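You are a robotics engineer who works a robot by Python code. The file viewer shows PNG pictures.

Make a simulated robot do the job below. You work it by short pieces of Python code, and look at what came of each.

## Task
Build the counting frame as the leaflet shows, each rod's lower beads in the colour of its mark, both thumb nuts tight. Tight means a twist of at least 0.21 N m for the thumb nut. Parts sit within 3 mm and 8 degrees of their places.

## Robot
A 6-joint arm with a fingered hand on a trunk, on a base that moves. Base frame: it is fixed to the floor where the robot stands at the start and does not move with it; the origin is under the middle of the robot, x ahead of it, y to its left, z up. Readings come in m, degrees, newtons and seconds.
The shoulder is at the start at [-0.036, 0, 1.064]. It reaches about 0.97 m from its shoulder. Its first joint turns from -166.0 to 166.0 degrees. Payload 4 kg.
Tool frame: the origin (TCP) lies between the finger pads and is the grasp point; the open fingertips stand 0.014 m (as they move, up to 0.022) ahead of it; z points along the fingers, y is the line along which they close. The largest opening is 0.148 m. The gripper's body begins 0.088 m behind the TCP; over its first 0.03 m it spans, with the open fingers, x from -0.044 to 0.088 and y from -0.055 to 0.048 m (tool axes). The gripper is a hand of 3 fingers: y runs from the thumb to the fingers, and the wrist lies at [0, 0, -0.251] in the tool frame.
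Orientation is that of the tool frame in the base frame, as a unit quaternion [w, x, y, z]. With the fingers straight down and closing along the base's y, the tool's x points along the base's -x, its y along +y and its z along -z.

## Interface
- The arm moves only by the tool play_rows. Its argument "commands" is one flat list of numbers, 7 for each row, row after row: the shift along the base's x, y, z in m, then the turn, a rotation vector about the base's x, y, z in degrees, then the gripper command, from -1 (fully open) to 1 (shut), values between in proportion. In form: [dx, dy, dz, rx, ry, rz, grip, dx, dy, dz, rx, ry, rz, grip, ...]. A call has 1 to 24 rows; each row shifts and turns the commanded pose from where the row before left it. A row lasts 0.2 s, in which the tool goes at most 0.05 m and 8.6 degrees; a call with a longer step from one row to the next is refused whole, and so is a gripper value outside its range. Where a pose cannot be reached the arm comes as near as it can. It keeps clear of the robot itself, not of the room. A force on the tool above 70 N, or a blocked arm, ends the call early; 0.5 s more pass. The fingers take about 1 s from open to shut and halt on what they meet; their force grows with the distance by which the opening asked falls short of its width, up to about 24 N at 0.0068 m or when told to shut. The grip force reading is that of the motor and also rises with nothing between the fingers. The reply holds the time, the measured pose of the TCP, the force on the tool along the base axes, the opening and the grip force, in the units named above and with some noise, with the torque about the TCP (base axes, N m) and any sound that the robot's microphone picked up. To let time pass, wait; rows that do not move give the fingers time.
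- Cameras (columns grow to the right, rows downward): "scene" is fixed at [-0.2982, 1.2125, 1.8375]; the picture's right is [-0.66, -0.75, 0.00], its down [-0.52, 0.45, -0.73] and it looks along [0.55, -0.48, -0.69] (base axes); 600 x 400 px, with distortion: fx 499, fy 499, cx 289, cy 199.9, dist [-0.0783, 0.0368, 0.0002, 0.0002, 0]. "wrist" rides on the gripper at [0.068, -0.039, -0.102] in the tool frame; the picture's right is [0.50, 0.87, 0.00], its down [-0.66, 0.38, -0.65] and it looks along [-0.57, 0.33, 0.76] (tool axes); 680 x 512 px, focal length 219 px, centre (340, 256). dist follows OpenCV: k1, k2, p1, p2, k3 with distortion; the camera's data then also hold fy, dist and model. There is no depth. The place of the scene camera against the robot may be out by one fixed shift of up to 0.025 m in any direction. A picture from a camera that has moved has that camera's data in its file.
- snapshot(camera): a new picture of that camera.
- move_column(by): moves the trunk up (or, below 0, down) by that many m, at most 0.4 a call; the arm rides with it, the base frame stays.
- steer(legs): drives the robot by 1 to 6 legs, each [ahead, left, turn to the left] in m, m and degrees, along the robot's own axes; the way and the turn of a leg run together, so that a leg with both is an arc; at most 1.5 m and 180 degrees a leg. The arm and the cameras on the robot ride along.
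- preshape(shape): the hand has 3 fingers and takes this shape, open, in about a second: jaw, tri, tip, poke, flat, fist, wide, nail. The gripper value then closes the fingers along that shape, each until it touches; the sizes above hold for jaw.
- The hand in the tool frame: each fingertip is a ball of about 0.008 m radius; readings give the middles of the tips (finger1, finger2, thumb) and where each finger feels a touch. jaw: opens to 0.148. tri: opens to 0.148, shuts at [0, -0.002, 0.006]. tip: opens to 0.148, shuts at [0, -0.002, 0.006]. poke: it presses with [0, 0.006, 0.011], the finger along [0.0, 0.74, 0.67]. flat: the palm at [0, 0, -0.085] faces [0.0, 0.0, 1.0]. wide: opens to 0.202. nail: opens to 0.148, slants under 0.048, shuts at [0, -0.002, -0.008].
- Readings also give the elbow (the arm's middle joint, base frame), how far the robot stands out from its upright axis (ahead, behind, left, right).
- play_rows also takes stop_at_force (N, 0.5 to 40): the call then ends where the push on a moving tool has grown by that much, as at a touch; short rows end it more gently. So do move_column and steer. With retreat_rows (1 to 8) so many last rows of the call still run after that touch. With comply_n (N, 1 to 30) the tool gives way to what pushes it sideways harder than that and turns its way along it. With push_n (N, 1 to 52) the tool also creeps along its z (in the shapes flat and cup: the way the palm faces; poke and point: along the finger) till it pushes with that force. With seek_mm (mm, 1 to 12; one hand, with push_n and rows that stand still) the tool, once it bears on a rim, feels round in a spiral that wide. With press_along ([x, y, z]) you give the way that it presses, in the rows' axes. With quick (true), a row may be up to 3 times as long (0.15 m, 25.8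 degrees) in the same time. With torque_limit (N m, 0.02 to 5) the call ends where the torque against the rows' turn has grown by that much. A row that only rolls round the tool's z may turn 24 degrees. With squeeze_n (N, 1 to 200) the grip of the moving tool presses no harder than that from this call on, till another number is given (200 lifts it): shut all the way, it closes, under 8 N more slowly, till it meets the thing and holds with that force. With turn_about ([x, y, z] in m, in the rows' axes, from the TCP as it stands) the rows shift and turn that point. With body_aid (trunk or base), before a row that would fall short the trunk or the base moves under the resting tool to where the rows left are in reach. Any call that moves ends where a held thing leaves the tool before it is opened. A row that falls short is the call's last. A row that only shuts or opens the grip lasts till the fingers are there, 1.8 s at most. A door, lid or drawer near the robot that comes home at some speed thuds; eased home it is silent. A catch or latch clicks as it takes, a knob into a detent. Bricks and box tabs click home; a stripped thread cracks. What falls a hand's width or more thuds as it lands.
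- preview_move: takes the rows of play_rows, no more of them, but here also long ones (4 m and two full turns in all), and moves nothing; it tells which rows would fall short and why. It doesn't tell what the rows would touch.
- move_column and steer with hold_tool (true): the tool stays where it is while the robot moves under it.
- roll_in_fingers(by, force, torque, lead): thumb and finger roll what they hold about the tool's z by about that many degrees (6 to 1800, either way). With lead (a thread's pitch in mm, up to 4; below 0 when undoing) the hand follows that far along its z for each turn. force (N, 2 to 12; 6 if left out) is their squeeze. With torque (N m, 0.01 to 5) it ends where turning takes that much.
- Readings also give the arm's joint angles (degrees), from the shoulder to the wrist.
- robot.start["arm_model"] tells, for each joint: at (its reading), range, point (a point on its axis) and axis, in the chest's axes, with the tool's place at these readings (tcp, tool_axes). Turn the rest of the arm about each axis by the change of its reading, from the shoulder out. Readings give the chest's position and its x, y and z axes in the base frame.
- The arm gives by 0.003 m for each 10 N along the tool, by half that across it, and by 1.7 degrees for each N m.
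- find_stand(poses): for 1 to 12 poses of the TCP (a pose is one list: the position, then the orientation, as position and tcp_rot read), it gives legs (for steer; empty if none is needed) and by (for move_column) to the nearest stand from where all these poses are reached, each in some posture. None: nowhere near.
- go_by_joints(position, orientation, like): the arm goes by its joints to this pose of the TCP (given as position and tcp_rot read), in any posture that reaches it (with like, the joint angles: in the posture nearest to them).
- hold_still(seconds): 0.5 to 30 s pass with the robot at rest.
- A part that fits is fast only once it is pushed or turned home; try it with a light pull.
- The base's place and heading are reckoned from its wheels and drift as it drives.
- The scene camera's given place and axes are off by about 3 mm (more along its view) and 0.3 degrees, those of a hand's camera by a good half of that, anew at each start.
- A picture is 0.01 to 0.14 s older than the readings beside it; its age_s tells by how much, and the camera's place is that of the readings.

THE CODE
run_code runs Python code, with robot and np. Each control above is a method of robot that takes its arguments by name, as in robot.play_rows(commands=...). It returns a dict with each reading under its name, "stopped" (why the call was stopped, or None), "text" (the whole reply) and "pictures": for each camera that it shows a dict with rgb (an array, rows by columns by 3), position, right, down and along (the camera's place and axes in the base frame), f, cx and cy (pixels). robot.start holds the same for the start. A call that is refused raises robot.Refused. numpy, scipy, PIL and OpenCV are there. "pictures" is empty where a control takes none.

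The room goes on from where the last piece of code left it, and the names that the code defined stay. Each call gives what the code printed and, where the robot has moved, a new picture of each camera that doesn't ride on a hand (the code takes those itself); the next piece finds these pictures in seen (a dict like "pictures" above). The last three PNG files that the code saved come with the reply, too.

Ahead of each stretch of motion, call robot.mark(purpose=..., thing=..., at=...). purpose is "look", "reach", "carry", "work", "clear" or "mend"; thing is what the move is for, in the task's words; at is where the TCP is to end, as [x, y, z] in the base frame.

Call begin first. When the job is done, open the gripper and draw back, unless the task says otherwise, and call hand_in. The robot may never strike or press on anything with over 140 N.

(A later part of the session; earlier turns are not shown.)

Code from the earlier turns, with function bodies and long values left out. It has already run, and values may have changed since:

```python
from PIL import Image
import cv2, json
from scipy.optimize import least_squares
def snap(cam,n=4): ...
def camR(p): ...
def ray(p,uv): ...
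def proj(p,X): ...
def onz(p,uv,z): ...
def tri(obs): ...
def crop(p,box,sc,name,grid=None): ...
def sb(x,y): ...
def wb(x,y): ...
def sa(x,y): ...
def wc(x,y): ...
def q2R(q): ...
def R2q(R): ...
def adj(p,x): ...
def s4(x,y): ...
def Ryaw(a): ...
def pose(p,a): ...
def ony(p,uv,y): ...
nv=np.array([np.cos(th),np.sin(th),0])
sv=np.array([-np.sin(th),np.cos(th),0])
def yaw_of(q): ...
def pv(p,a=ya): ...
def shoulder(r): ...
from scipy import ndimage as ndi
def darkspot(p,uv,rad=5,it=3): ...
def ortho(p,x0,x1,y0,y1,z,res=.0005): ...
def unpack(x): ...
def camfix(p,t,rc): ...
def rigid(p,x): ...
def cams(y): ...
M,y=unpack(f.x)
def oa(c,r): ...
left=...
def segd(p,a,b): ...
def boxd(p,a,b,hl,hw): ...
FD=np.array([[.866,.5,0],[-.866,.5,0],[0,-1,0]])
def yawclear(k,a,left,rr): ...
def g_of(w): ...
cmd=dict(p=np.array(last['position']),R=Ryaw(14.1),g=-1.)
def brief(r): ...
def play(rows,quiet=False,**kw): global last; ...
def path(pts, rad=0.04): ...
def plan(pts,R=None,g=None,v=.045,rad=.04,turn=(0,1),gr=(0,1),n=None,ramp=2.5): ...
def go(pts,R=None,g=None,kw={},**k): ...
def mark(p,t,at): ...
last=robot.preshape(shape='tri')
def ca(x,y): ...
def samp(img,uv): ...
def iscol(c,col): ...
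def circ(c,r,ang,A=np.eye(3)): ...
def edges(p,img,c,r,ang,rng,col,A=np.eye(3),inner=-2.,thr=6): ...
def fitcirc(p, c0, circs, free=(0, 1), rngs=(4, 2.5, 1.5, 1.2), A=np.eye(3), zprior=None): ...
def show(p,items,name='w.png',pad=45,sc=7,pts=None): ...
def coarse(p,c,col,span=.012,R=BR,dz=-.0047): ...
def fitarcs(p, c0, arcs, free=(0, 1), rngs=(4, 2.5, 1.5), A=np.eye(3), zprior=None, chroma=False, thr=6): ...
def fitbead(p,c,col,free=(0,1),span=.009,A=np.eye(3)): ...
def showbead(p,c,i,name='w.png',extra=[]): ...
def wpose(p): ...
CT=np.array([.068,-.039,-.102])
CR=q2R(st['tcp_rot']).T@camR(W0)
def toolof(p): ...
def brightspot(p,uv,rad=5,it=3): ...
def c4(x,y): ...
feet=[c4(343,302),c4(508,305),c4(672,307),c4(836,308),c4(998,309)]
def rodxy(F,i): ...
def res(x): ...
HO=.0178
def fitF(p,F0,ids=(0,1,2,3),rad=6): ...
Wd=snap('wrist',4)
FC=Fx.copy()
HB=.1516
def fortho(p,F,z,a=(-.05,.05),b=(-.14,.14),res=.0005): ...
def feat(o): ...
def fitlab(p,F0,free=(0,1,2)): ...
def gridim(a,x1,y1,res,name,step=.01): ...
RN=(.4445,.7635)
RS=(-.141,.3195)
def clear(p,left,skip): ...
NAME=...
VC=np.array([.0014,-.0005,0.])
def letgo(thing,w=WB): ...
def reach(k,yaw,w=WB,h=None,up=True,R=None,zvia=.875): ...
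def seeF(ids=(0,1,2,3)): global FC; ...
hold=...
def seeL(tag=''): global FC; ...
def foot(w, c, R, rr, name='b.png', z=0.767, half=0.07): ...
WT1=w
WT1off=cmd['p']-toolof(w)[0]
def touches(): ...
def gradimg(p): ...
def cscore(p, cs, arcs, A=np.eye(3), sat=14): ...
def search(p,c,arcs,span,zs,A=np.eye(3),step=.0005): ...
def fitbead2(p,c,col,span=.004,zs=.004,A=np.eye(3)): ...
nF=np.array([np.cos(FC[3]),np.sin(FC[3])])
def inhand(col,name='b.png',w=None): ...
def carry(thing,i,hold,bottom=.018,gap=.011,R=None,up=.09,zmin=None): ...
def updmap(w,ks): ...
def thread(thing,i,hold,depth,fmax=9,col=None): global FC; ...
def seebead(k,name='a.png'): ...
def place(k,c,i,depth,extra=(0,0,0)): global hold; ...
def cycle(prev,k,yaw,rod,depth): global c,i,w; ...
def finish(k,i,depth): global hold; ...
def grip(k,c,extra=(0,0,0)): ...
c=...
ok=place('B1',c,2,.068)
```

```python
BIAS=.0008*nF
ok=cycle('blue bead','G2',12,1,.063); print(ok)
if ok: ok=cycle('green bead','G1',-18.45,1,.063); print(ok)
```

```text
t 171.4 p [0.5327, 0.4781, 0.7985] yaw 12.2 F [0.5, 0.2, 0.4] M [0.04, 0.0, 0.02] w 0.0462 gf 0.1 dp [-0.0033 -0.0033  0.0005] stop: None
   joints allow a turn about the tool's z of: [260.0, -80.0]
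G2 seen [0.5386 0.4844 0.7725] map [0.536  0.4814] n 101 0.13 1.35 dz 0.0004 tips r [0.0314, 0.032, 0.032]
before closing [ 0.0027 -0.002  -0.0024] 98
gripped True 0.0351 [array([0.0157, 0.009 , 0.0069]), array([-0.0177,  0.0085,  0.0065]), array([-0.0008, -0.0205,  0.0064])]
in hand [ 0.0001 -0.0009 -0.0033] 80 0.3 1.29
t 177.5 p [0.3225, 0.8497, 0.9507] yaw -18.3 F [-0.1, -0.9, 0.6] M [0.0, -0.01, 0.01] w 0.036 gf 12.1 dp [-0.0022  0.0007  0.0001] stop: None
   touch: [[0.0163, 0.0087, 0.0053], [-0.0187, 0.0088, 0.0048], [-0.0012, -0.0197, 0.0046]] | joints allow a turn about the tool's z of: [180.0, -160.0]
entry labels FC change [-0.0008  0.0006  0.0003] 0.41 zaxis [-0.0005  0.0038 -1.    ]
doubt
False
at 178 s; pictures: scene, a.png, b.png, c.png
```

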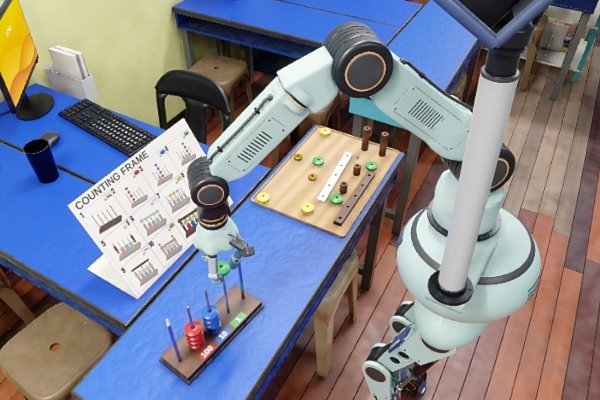

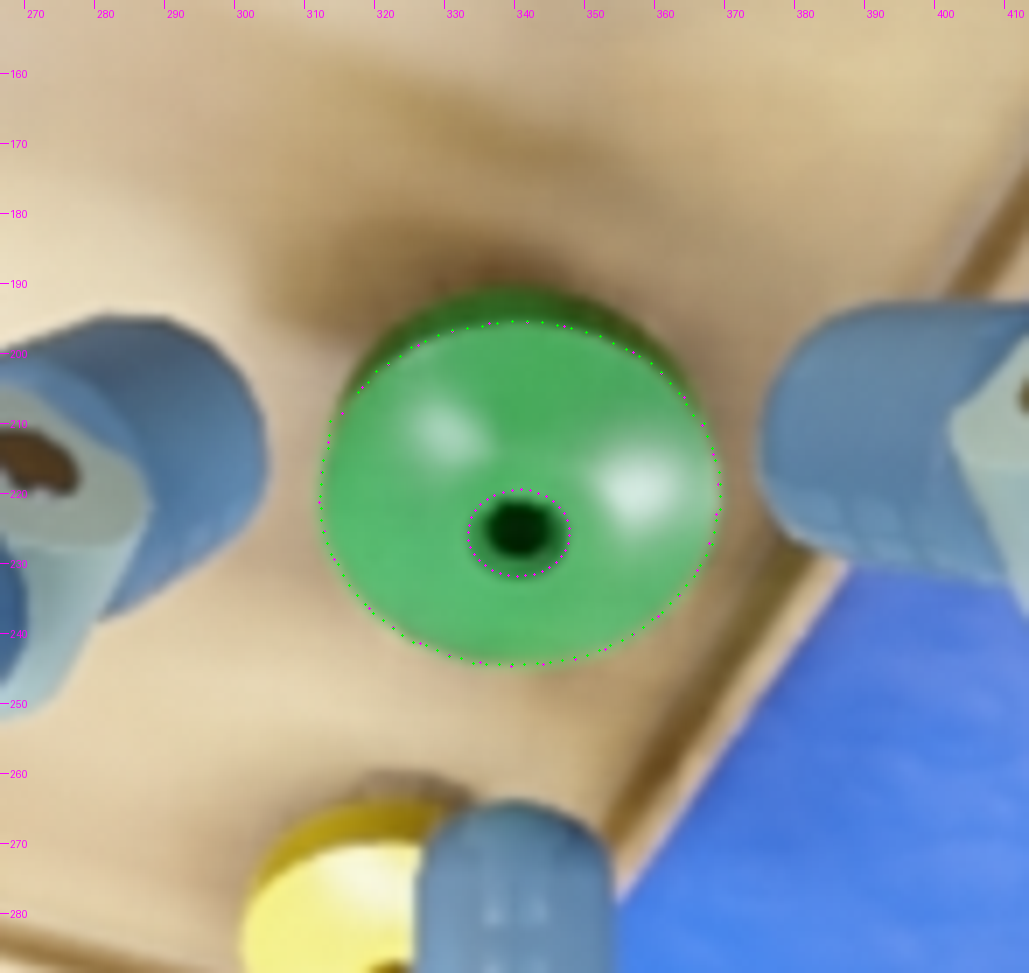

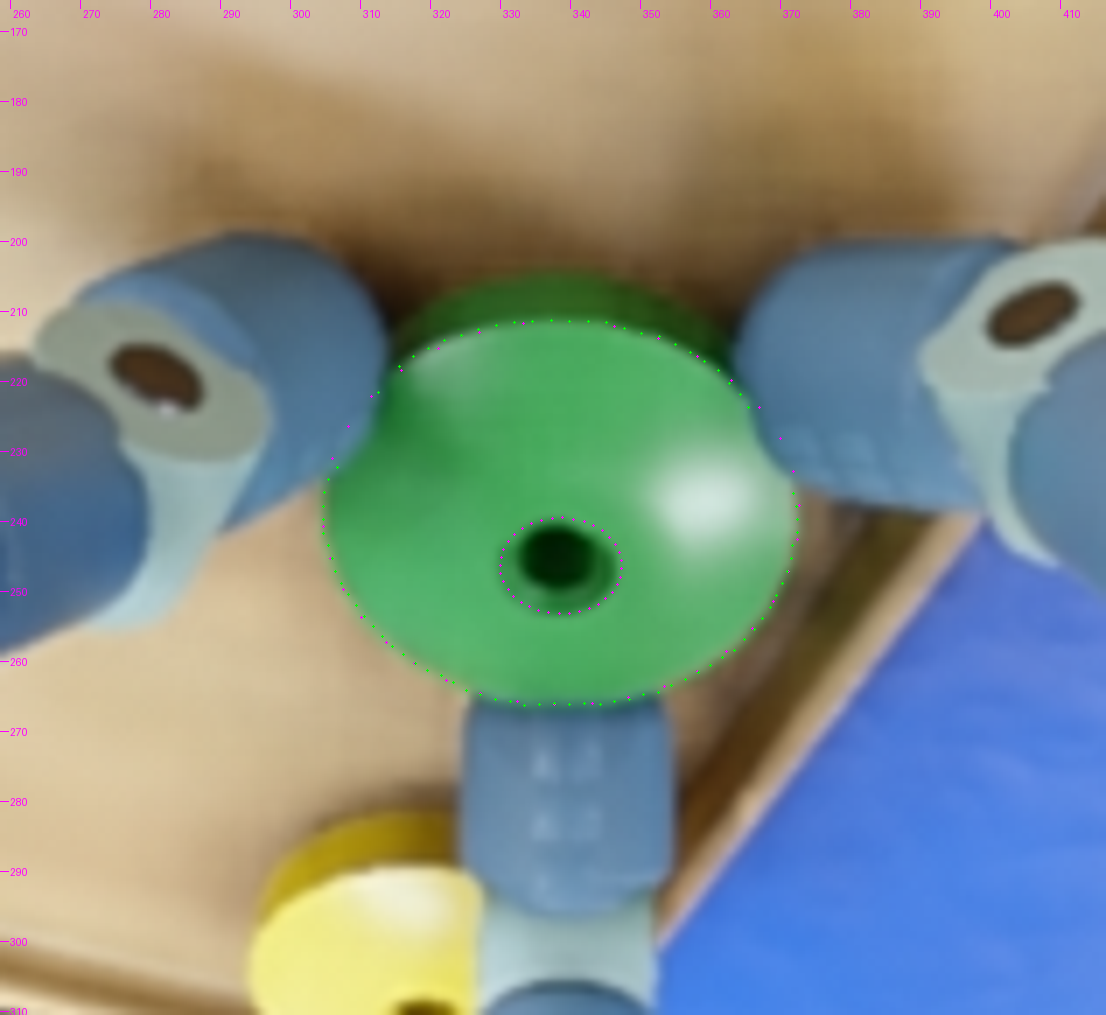

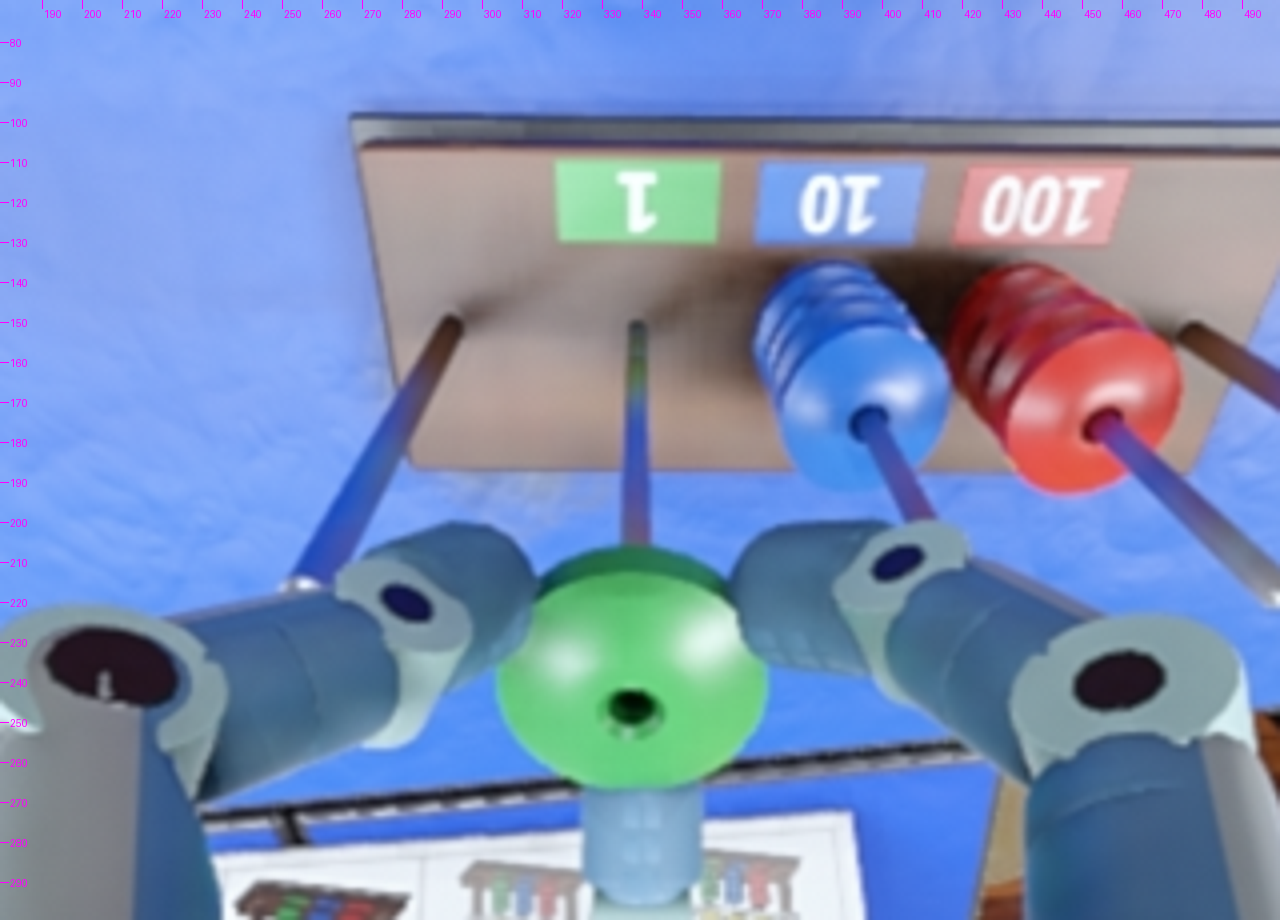

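```python
Fref=np.array([.3121,.9017,.9262,.1977]); Fref,_,_=fitF(Wd,Fref); print(Fref)
def labpts(Fx,step=.0005):
    n_=np.array([np.cos(Fx[3]),np.sin(Fx[3])]); s_=np.array([-n_[1],n_[0]])
    B,A_=np.meshgrid(np.arange(-.086,.086,step),np.arange(-.052,-.016,step)); X=Fx[:2]+A_[...,None]*n_+B[...,None]*s_
    return np.c_[X.reshape(-1,2),np.full(A_.size,Fx[2]-HB)],A_.shape
def labimg(gray,p,Fx,sg):
    X,sh_=labpts(Fx); g=ndi.map_coordinates(gray,proj(p,X).T[::-1],order=1).reshape(sh_)
    g=ndi.gaussian_filter(g,sg)-ndi.gaussian_filter(g,sg+4); return (g/np.sqrt(ndi.gaussian_filter(g*g,14)+4))[10:-12]
gref=Wd['rgb'].astype(float).mean(2); REF2={sg:labimg(gref,Wd,Fref,sg) for sg in(4,1.5)}
def fitlab(p,F0,free=(0,1,2)):
    free=list(free); F0=np.array(F0); gray=p['rgb'].astype(float).mean(2)
    for sg in(4,1.5):
        def rs(x):
            Fx=F0.copy(); Fx[free]=x; return (labimg(gray,p,Fx,sg)-REF2[sg]).ravel()[::3]
        f=least_squares(rs,F0[free],x_scale=.001,diff_step=1e-4,loss='soft_l1',f_scale=.3); F0[free]=f.x
    return F0,float(f.fun.std())
Image.fromarray(np.uint8(np.clip(128+50*REF2[1.5],0,255))).resize((1376,200)).save('a.png')
Fn,el,w=seeL('test')
tp,tR=toolof(w); F0=Fn.copy(); F0[:3]-=cmd['p']-tp; print(fitlab(w,F0,(0,1,2,3)))
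show(w,[np.c_[np.tile(rodxy(F0,j),(8,1)),np.linspace(F0[2]-HB,F0[2],8)] for j in range(4)],'b.png',pad=20)
```

```text
[0.3121 0.9018 0.9263 0.1977]
test labels FC change [-0.0007  0.0006  0.0002] 0.36 zaxis [-0.0005  0.0038 -1.    ]
(array([0.3111, 0.9026, 0.9269, 0.1907]), 0.3080061121467241)
at 178 s; pictures: a.png, b.png
```

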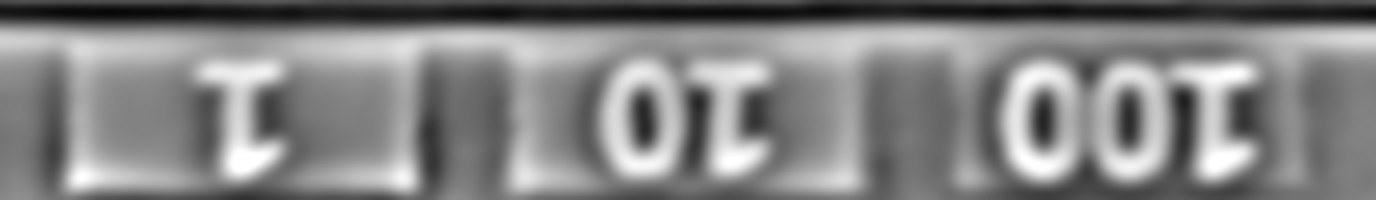

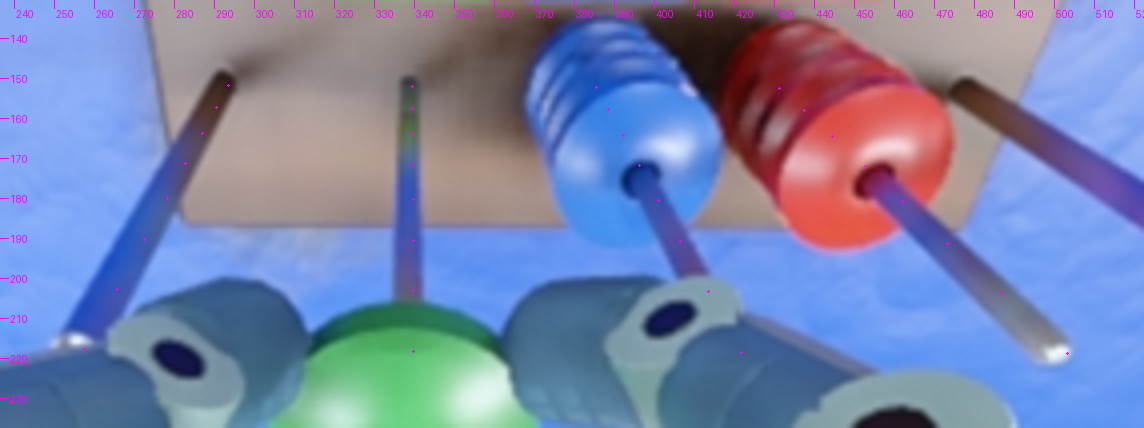

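```python
RR=[.004,.0025,.0025,.0025,.004]
FING=np.array([(0,512),(0,420),(120,420),(160,250),(172,225),(200,217),(235,214),(262,208),(290,196),(320,199),(365,199),(385,195),(420,195),(445,208),(490,220),(505,245),(545,410),(680,420),(680,512)],np.int32)
FM=cv2.fillPoly(np.zeros((512,680),np.uint8),[FING],1)>0
def rodpt(F,j,h): return np.c_[np.tile(rodxy(F,j),(len(h),1)),F[2]+np.asarray(h)]
def rodobs(p,F,segs,rng,mask=None):
    mask=FM if mask is None else mask
    gx,gy=gradimg(p); out=[]
    for j,(h0,h1) in segs.items():
        h=np.arange(h0,h1,.003)
        if not len(h): continue
        X=rodpt(F,j,h); uv=proj(p,X); t=proj(p,X+[0,0,.001])-uv; n=np.c_[t[:,1],-t[:,0]]; n/=np.linalg.norm(n,axis=1,keepdims=True)
        v=X-p['position']; sd=np.c_[-v[:,1],v[:,0],0*h]; sd/=np.linalg.norm(sd,axis=1,keepdims=True)
        hw=np.abs(((proj(p,X+sd*RR[j])-uv)*n).sum(1))
        d=np.arange(-rng,rng+.01,.1); sc=0; mn=None
        for sg in(-1,1):
            q=uv[:,None]+(d[None,:,None]+sg*(hw[:,None,None]))*n[:,None]
            g=np.linalg.norm(samp(gx,q)*n[:,None,0,None]+samp(gy,q)*n[:,None,1,None],axis=2); sc=sc+np.log(g+2); mn=g if mn is None else np.minimum(mn,g)
        i=sc.argmax(1); e=uv+d[i][:,None]*n
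        ok=(i>0)&(i<len(d)-1)&(mn[np.arange(len(i)),i]>5)&(e[:,0]>12)&(e[:,0]<668)&(e[:,1]>8)&(e[:,1]<500)
        for sg in(-1,0,1):
            q=np.clip((e+sg*(hw[:,None]+2)*n).round().astype(int),0,[679,511]); ok&=~mask[q[:,1],q[:,0]]
        out+=[(X[k],e[k],n[k],j) for k in np.where(ok)[0]]
    return out
def fitpose(p,F,segs,x0=None,labels=True,tipids=(),mask=None,rngs=(4,2,1.5)):
    # returns the picture with its camera put right in the frame's coordinates F
    x=np.zeros(6) if x0 is None else np.array(x0,float); gray=p['rgb'].astype(float).mean(2); gradimg(p)
    for rng in rngs:
        q=adj(p,x); ob=rodobs(q,F,segs,rng,mask); X=np.array([o[0] for o in ob]); e=np.array([o[1] for o in ob]); n=np.array([o[2] for o in ob])
        tp_={}
        for j in tipids:
            P3=rodpt(F,j,[HO if j in(0,4) else 0])[0]; uv=proj(q,P3)[0]
            if 12<uv[0]<667 and not (FM if mask is None else mask)[int(uv[1])+2,int(uv[0])]:
                u2,hi,_=brightspot(q,uv,4)
                if hi>200: tp_[j]=(P3,u2)
        def rs(y):
            q=adj(p,y); r=[((proj(q,X)-e)*n).sum(1)/.35/1.5,y[3:]/.005,(y[:3]-x[:3])/.02]
            r+=[(proj(q,P3)[0]-u2)/(1.2 if j in(0,4) else .4) for j,(P3,u2) in tp_.items()]
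            if labels: r.append((labimg(gray,q,F,1.5)-REF2[1.5]).ravel()[::7]*.9)
            return np.concatenate(r)
        f=least_squares(lambda z:rs(z-1),x+1,x_scale=.001,diff_step=2e-5,loss='soft_l1',f_scale=.7); x=f.x-1
    q=adj(p,x); rr=((proj(q,X)-e)*n).sum(1); js=np.array([o[3] for o in ob])
    return q,x,dict(rods={int(j):(int((js==j).sum()),round(float(np.median(rr[js==j])),2)) for j in set(js)},mad=round(float(np.median(np.abs(rr))),2),tips={j:(proj(q,a)[0]-b).round(1) for j,(a,b) in tp_.items()},e=e)
full={j:(-.145,-.004) for j in range(5)}
qd,xd,inf=fitpose(Wd,Fref,full,labels=False,tipids=(0,1,2,3)); print(xd,{k:v for k,v in inf.items() if k!='e'})
show(qd,[rodpt(Fref,j,np.linspace(-HB,0,8)) for j in range(5)],'a.png',pad=20,pts=inf['e'])
print([onz(qd,uv,Fref[2]-HB)[:2]-rodxy(Fref,j) for j,uv in enumerate(feet)])
```

```text
[-0.0006 -0.0006 -0.      0.0021 -0.0021  0.0023] {'rods': {0: (47, -0.0), 1: (47, 0.0), 2: (47, 0.11), 3: (47, -0.09), 4: (44, 0.01)}, 'mad': 0.1, 'tips': {0: array([ 0.3, -0.2]), 1: array([-0.,  0.]), 2: array([0.1, 0.1])}}
[array([-0.0001, -0.0007]), array([ 0.0002, -0.0003]), array([0.0002, 0.    ]), array([-0.0001,  0.0003]), array([-0.0003, -0.    ])]
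at 178 s; pictures: a.png
```

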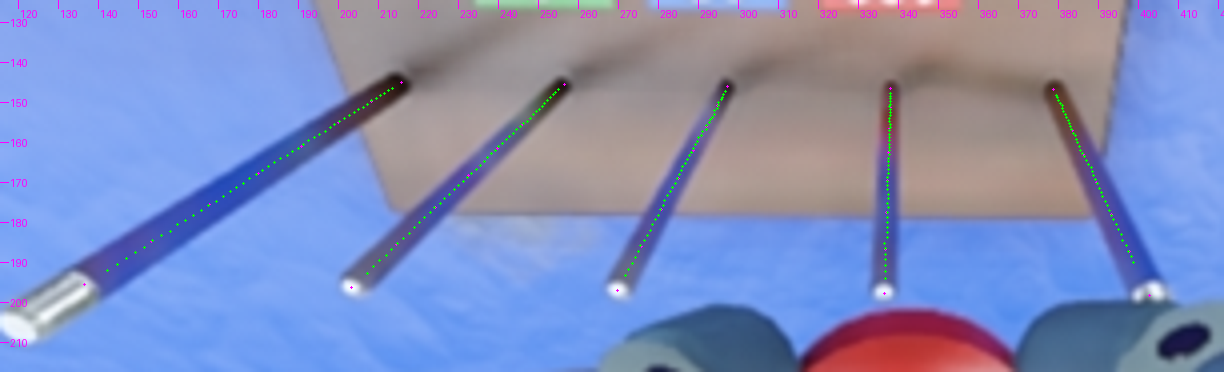

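```python
REF2={sg:labimg(gref,qd,Fref,sg) for sg in(4,1.5)}
LOW={0:-.145,1:-.145,2:-.072,3:-.072,4:-.145}   # where each rod is bare from
def seeP(tag='',mask=None,top=None,labels=True,n=3,name=None):
    w=snap('wrist',n); tp,tR=toolof(w); x0=np.r_[(Fref-FC)[:3]+cmd['p']-tp,0,0,0]
    if labels:
        Fl,el=fitlab(adj(w,x0),Fref); x0[:3]+=(Fref-Fl)[:3]
    q,x,inf=fitpose(w,Fref,{j:(LOW[j],-.004) for j in range(5)},x0,labels=labels,tipids=(0,1,2,3,4),mask=mask)
    tp,tR=toolof(q); Fn=Fref.copy(); Fn[:3]+=cmd['p']-tp
    print(tag,'FC change',Fn[:3]-FC[:3],'rot',np.degrees(x[3:]).round(2),'zaxis',tR[:,2],{k:v for k,v in inf.items() if k!='e'})
    if name: show(q,[rodpt(Fref,j,np.linspace(-HB,0,8)) for j in range(5)],name,pad=20,pts=inf['e'])
    return Fn,inf,q
def thread(thing,i,hold,depth,fmax=9,col=None):
    global FC
    Fn,inf,w=seeP('entry',name='a.png')
    if not(inf['mad']<.3 and np.linalg.norm(Fn[:3]-FC[:3])<.007): print('doubt'); return False
    if col:
        h,_=inhand(col,w=w); d=h-hold; lat=np.array([.5,.866,0])
        if np.linalg.norm(d)<.0035: hold=hold+.5*d+.5*lat*(d@lat)
    FC=Fn
    T=np.r_[rodxy(FC,i)+BIAS-(cmd['R']@hold)[:2],cmd['p'][2]-.004]; End=np.r_[T[:2],FC[2]-depth]
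    print('correction',T[:2]-cmd['p'][:2]); mark('work',thing,End)
    rows=np.vstack([np.r_[T-cmd['p'],0,0,0,cmd['g']]]+[np.r_[(End-T)/8,0,0,0,cmd['g']]]*8)
    play(rows,stop_at_force=fmax,quiet=True)
    if last['stopped']: cmd['p']=np.r_[T[:2],last['position'][2]+.0005]
    brief(last); w=snap('wrist',2); crop(w,(180,90,500,400),3,'c.png',10); return not last['stopped']
BIAS=.0005*nF
ok=thread('green bead',1,hold,.063,col='G'); print(ok)
LOW[1]=-.125
if ok: ok=cycle('green bead','G1',-18.45,1,.063); print(ok)
```

```text
entry FC change [-0.0006 -0.0007 -0.0001] rot [-0.25 -0.17  0.33] zaxis [ 0.0024 -0.0006 -1.    ] {'rods': {0: (40, -0.05), 1: (39, 0.31), 2: (10, 0.21), 3: (23, 0.2), 4: (47, -0.2)}, 'mad': 0.21, 'tips': {3: array([0.7, 0.6]), 4: array([ 0.2, -0.8])}}
in hand [-0.0007 -0.0013 -0.0037] 81 0.22 1.27
correction [-0.0013 -0.0002]
t 181.4 p [0.3217, 0.8499, 0.8616] yaw -18.3 F [-0.4, 4.3, 1.8] M [-0.02, 0.01, -0.01] w 0.0354 gf 11.7 dp [-0.0017  0.001  -0.0002] stop: None
   touch: [[0.0163, 0.0081, 0.0056], [-0.0179, 0.008, 0.0058], [-0.0008, -0.0195, 0.0046]] | joints allow a turn about the tool's z of: [180.0, -160.0]
True
t 187.3 p [0.6115, 0.262, 0.7986] yaw -18.3 F [0.6, -1.1, -0.1] M [0.02, 0.01, -0.02] w 0.046 gf 0.0 dp [-0.0016 -0.0008  0.0006] stop: None
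   joints allow a turn about the tool's z of: [250.0, -80.0]
G1 seen [0.613  0.2661 0.772 ] map [0.6131 0.2628] n 95 0.12 1.26 dz 0.0 tips r [0.0313, 0.0309, 0.0319]
before closing [ 0.0007 -0.0017 -0.0025] 93
gripped True 0.0352 [array([0.0167, 0.0096, 0.0057]), array([-0.0155,  0.0101,  0.0061]), array([ 0.0005, -0.0202,  0.0051])]
in hand [ 0.0004 -0.0003 -0.0031] 80 0.14 1.17
t 194.1 p [0.321, 0.8477, 0.9505] yaw -18.3 F [-0.2, 0.3, 0.8] M [-0.01, 0.0, 0.01] w 0.0349 gf 12.2 dp [-0.0029  0.0001 -0.0002] stop: None
   touch: [[0.0172, 0.0116, 0.006], [-0.0155, 0.0114, 0.0063], [-0.0001, -0.0188, 0.0048]] | joints allow a turn about the tool's z of: [180.0, -160.0]
entry FC change [0.0003 0.0006 0.0006] rot [-0.43 -0.07  0.26] zaxis [ 0.0016 -0.0043 -1.    ] {'rods': {0: (38, -0.05), 1: (31, 0.09), 2: (9, 0.19), 3: (23, 0.09), 4: (47, -0.19)}, 'mad': 0.2, 'tips': {3: array([0.3, 0.4]), 4: array([-1.8,  0.7])}}
in hand [ 0.0001  0.0002 -0.0035] 78 0.18 1.26
correction [0.0001 0.0003]
t 198.0 p [0.3237, 0.8481, 0.8633] yaw -18.3 F [-0.4, -1.5, 0.0] M [0.02, -0.01, -0.01] w 0.0349 gf 11.9 dp [-0.0003  0.0002  0.0009] stop: None
   touch: [[0.0175, 0.0106, 0.0062], [-0.0159, 0.0125, 0.0059], [0.0001, -0.0178, 0.0045]] | joints allow a turn about the tool's z of: [180.0, -160.0]
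True
at 198 s; pictures: scene, a.png, b.png, c.png
```

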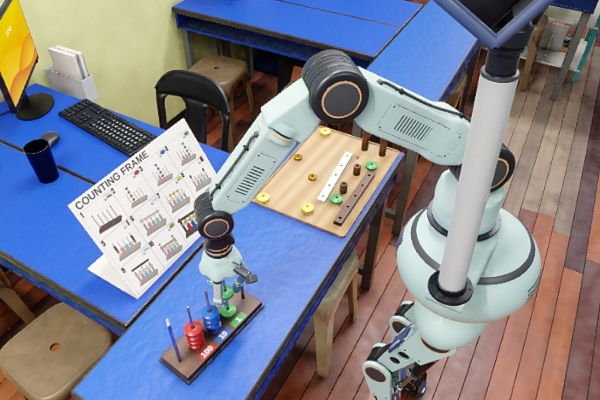

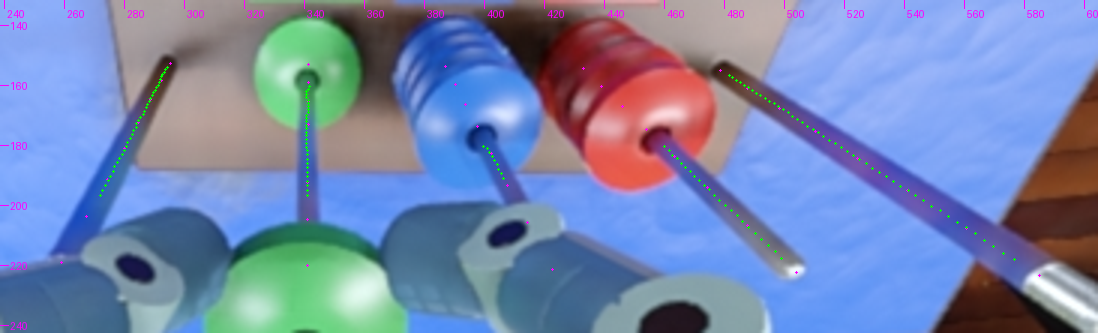

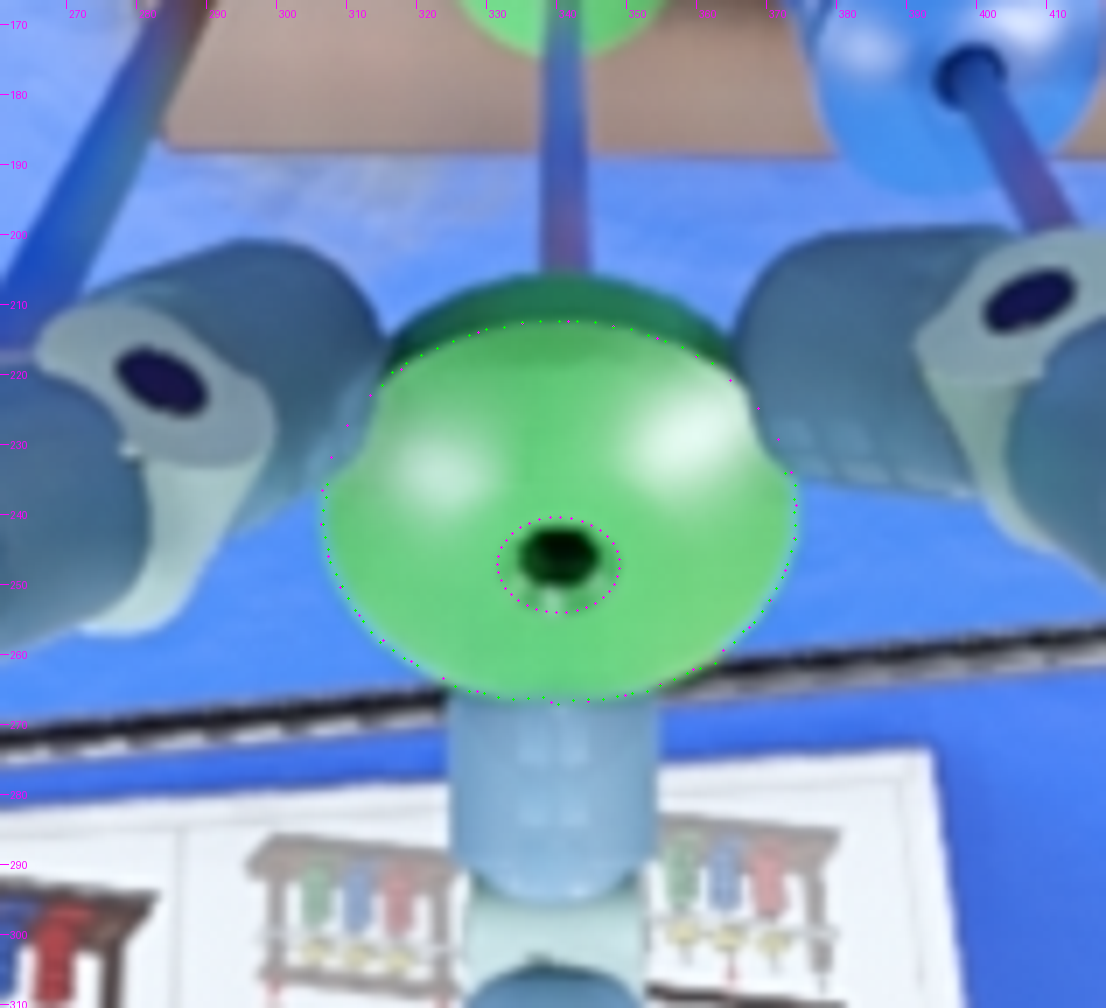

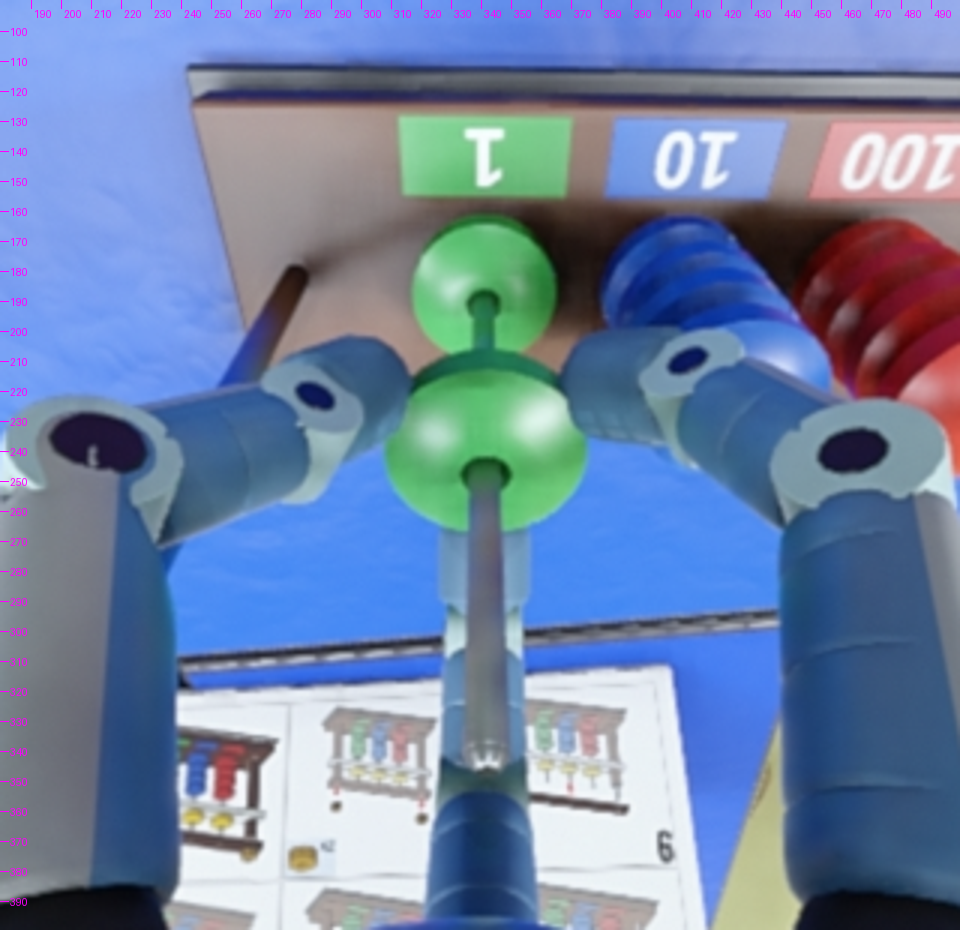

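```python
LOW[1]=-.107
tcam=dict(position=CT,right=CR[:,0],down=CR[:,1],along=CR[:,2],f=218.6,cx=340.,cy=256.)
def onplane(p,uv,n,d0):
    d=ray(p,uv); return p['position']+d*(d0-p['position']@n)/(d@n)
for hw in(.008,.010):
  for uv in((420.3,205.5),(478.5,237.5)):
    X=onplane(tcam,uv,np.array([.5,-.866,0]),hw); print(hw,'f1 r',X@FD[0],'z',X[2])
  for uv in((271,215.5),(194,234)):
    X=onplane(tcam,uv,np.array([1.,0,0]),hw); print(hw,'th r',X@FD[2],'z',X[2])
# bars and sleeves from the near pictures
offT=WT1off; zT=.7557+.0145-offT[2]
o=ortho(WT1,.33,.60,.10,.46,.769-.002,.0003); gridim(o,.60,.46,.0003,'a.png'); print(offT)
```

```text
0.008 f1 r 0.04716100141719803 z -0.010987915406312734
0.008 f1 r 0.057673669407363085 z -0.043134095163754674
0.008 th r 0.04085704482246095 z -0.014555331608383182
0.008 th r 0.059992587129308314 z -0.04284112103188128
0.01 f1 r 0.04690092173649411 z -0.014033121836991194
0.01 f1 r 0.057061842545939614 z -0.04510371087748457
0.01 th r 0.04079514332837892 z -0.01747015388810373
0.01 th r 0.05929283422499803 z -0.044813083664151904
[0.0011 0.002  0.001 ]
at 198 s; pictures: a.png
```

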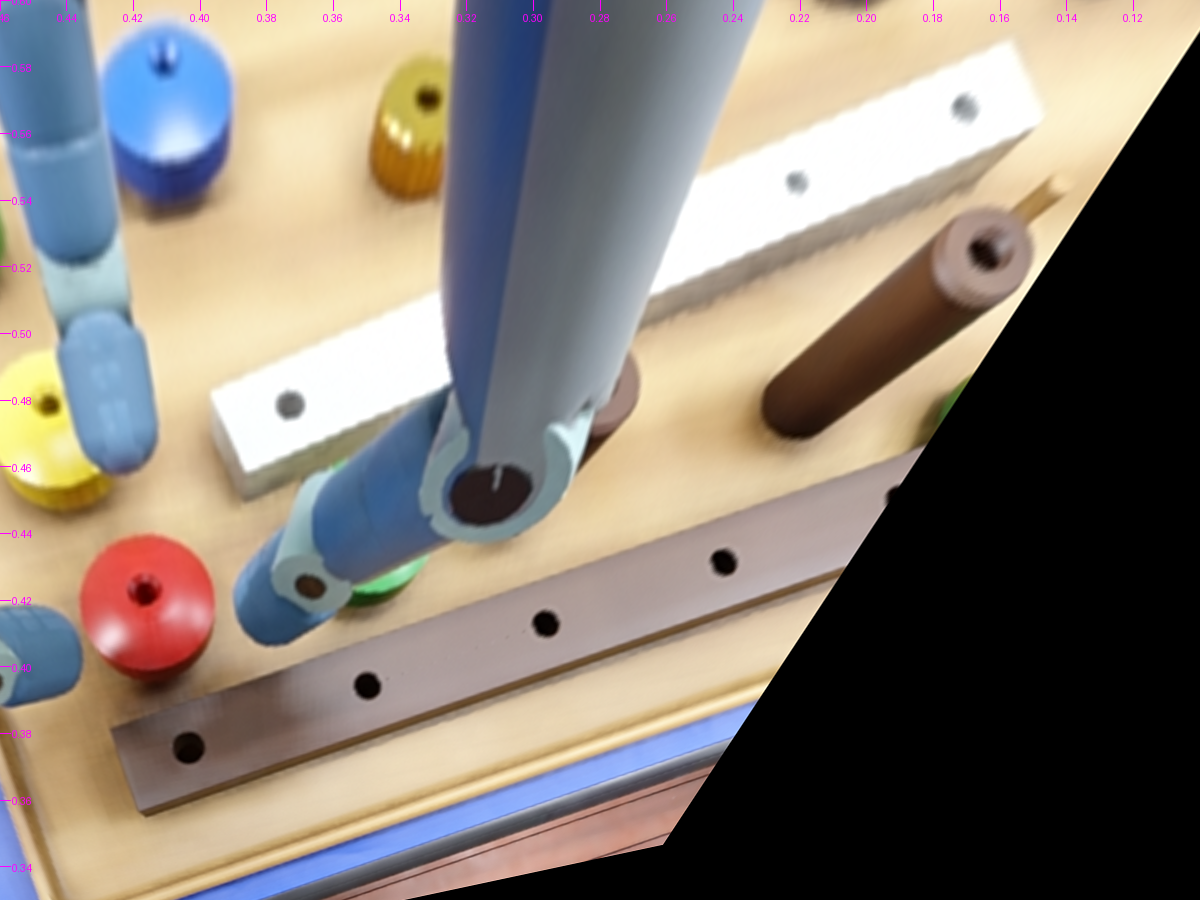

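```python
def spheres(rt):
    out=[]; d=rt-.0315
    for f_,th_ in zip(FD,(0,0,1)):
        J=[(rt,.0057,.008),((.041 if th_ else .047)+d*.8,-.016 if th_ else -.012,.0088),((.0595 if th_ else .0575)+d*.45,-.044,.011),(.04,-.09,.011)]
        for a,b in zip(J,J[1:]):
            for t in np.linspace(0,1,7):
                r_,z,q=np.array(a)*(1-t)+np.array(b)*t; out.append(np.r_[f_[:2]*r_,z,q])
    out.append([.068,-.039,-.102,.019]); return np.array(out)
TOP={'L':.845,'S':.791,'N':.767,'W':.7665,'T':.770}
def clear3(p,R,rt,left,skip):
    S_=spheres(rt); X=p+S_[:,:3]@R.T; o={}
    def comb(dxy,top): dz=X[:,2]-top; return (np.where(dz>0,np.hypot(np.maximum(dxy,0),dz),dxy)-S_[:,3]).min()
    for k in list(left)+['P1','P2']:
        if k==skip: continue
        if k in'WT':
            a,b=M[k+'1'][:2],M[k+'5'][:2]; u=(b-a)/np.linalg.norm(b-a); q=X[:,:2]-(a+b)/2; d=np.abs(np.c_[q@u,q@[-u[1],u[0]]])-[.128,.013]
            o[k]=comb(np.linalg.norm(np.maximum(d,0),axis=1)+np.minimum(d.max(1),0),TOP[k])
        else:
            dxy=np.linalg.norm(X[:,:2]-M[k][:2],axis=1)
            if k[0] in'RGBY': o[k]=min(comb(dxy-.02,.769),comb(dxy-.0125,.7714),comb(dxy-.005,.7737))
            else: o[k]=comb(dxy-{'L':.012,'S':.012,'N':.0135,'P':.0025}[k[0]],TOP.get(k[0],.769))
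    n_,s_=X@nv,X@sv; o['rim']=comb(np.minimum.reduce([n_-RN[0],RN[1]-n_,s_-RS[0],RS[1]-s_]),.762)
    k=min(o,key=o.get); return round(o[k]*1000,1),k
def best(k,left,rt,z=.772,offs=(0,),yaws=range(-100,81,4),show_=8):
    v=[(clear3(np.r_[M[k][:2]+[a,b],z],Ryaw(y),rt,left,k),y,a,b) for y in yaws for a in offs for b in offs]
    return sorted(v,reverse=True)[:show_]
for k in('G4','G3'):
    print(k,best(k,left,.0305)); print(k,best(k,left,.0305,offs=(-.0015,0,.0015)))
```

```text
G4 [((np.float64(1.5), 'S1'), 28, 0, 0), ((np.float64(1.5), 'S1'), -92, 0, 0), ((np.float64(0.2), 'T'), 68, 0, 0), ((np.float64(0.2), 'T'), -52, 0, 0), ((np.float64(0.1), 'P2'), 24, 0, 0), ((np.float64(0.1), 'P2'), -96, 0, 0), ((np.float64(-1.2), 'T'), -8, 0, 0), ((np.float64(-1.2), 'P2'), 20, 0, 0)]
G4 [((np.float64(3.5), 'S1'), 28, 0.0015, -0.0015), ((np.float64(3.5), 'S1'), -92, 0.0015, -0.0015), ((np.float64(2.5), 'S1'), 28, 0.0015, 0), ((np.float64(2.5), 'S1'), -92, 0.0015, 0), ((np.float64(2.1), 'P2'), 28, 0, -0.0015), ((np.float64(2.1), 'P2'), 24, 0.0015, -0.0015), ((np.float64(2.1), 'P2'), -92, 0, -0.0015), ((np.float64(2.1), 'P2'), -96, 0.0015, -0.0015)]
G3 [((np.float64(-4.4), 'W'), -40, 0, 0), ((np.float64(-4.6), 'T'), -44, 0, 0), ((np.float64(-5.1), 'W'), -36, 0, 0), ((np.float64(-5.5), 'W'), -32, 0, 0), ((np.float64(-5.6), 'T'), 80, 0, 0), ((np.float64(-5.6), 'T'), -48, 0, 0), ((np.float64(-6.1), 'T'), 76, 0, 0), ((np.float64(-6.3), 'W'), -28, 0, 0)]
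G3 [((np.float64(-3.8), 'W'), -48, 0.0015, 0.0015), ((np.float64(-4.0), 'W'), -44, 0.0015, -0.0015), ((np.float64(-4.1), 'T'), -40, 0, -0.0015), ((np.float64(-4.2), 'T'), -44, 0, 0.0015), ((np.float64(-4.2), 'T'), -48, 0.0015, 0), ((np.float64(-4.3), 'W'), -36, -0.0015, 0), ((np.float64(-4.3), 'T'), -36, -0.0015, -0.0015), ((np.float64(-4.4), 'W'), -40, 0, 0)]
at 198 s; pictures: none, as the robot has not moved
```

```python
letgo('green bead',.046)
reach('G4',27,w=.046,zvia=.89); c,i,w=seebead('G4'); foot(w,c,cmd['R'],.031,half=.09); WG4=w; WG4off=cmd['p']-toolof(w)[0]
Image.fromarray(w['rgb']).resize((1360,1024),Image.BICUBIC).save('w.png')
```

```text
t 204.2 p [0.4753, 0.1476, 0.8002] yaw 27.1 F [0.8, -0.4, 1.0] M [0.05, 0.01, 0.0] w 0.0463 gf 0.1 dp [-0.0021  0.0004  0.0022] stop: None
   joints allow a turn about the tool's z of: [320.0, -20.0]
G4 seen [0.4781 0.15   0.7706] map [0.4774 0.1472] n 96 0.14 1.34 dz 0.0002 tips r [0.0313, 0.0311, 0.0314]
at 204 s; pictures: scene, a.png, b.png, w.png
```

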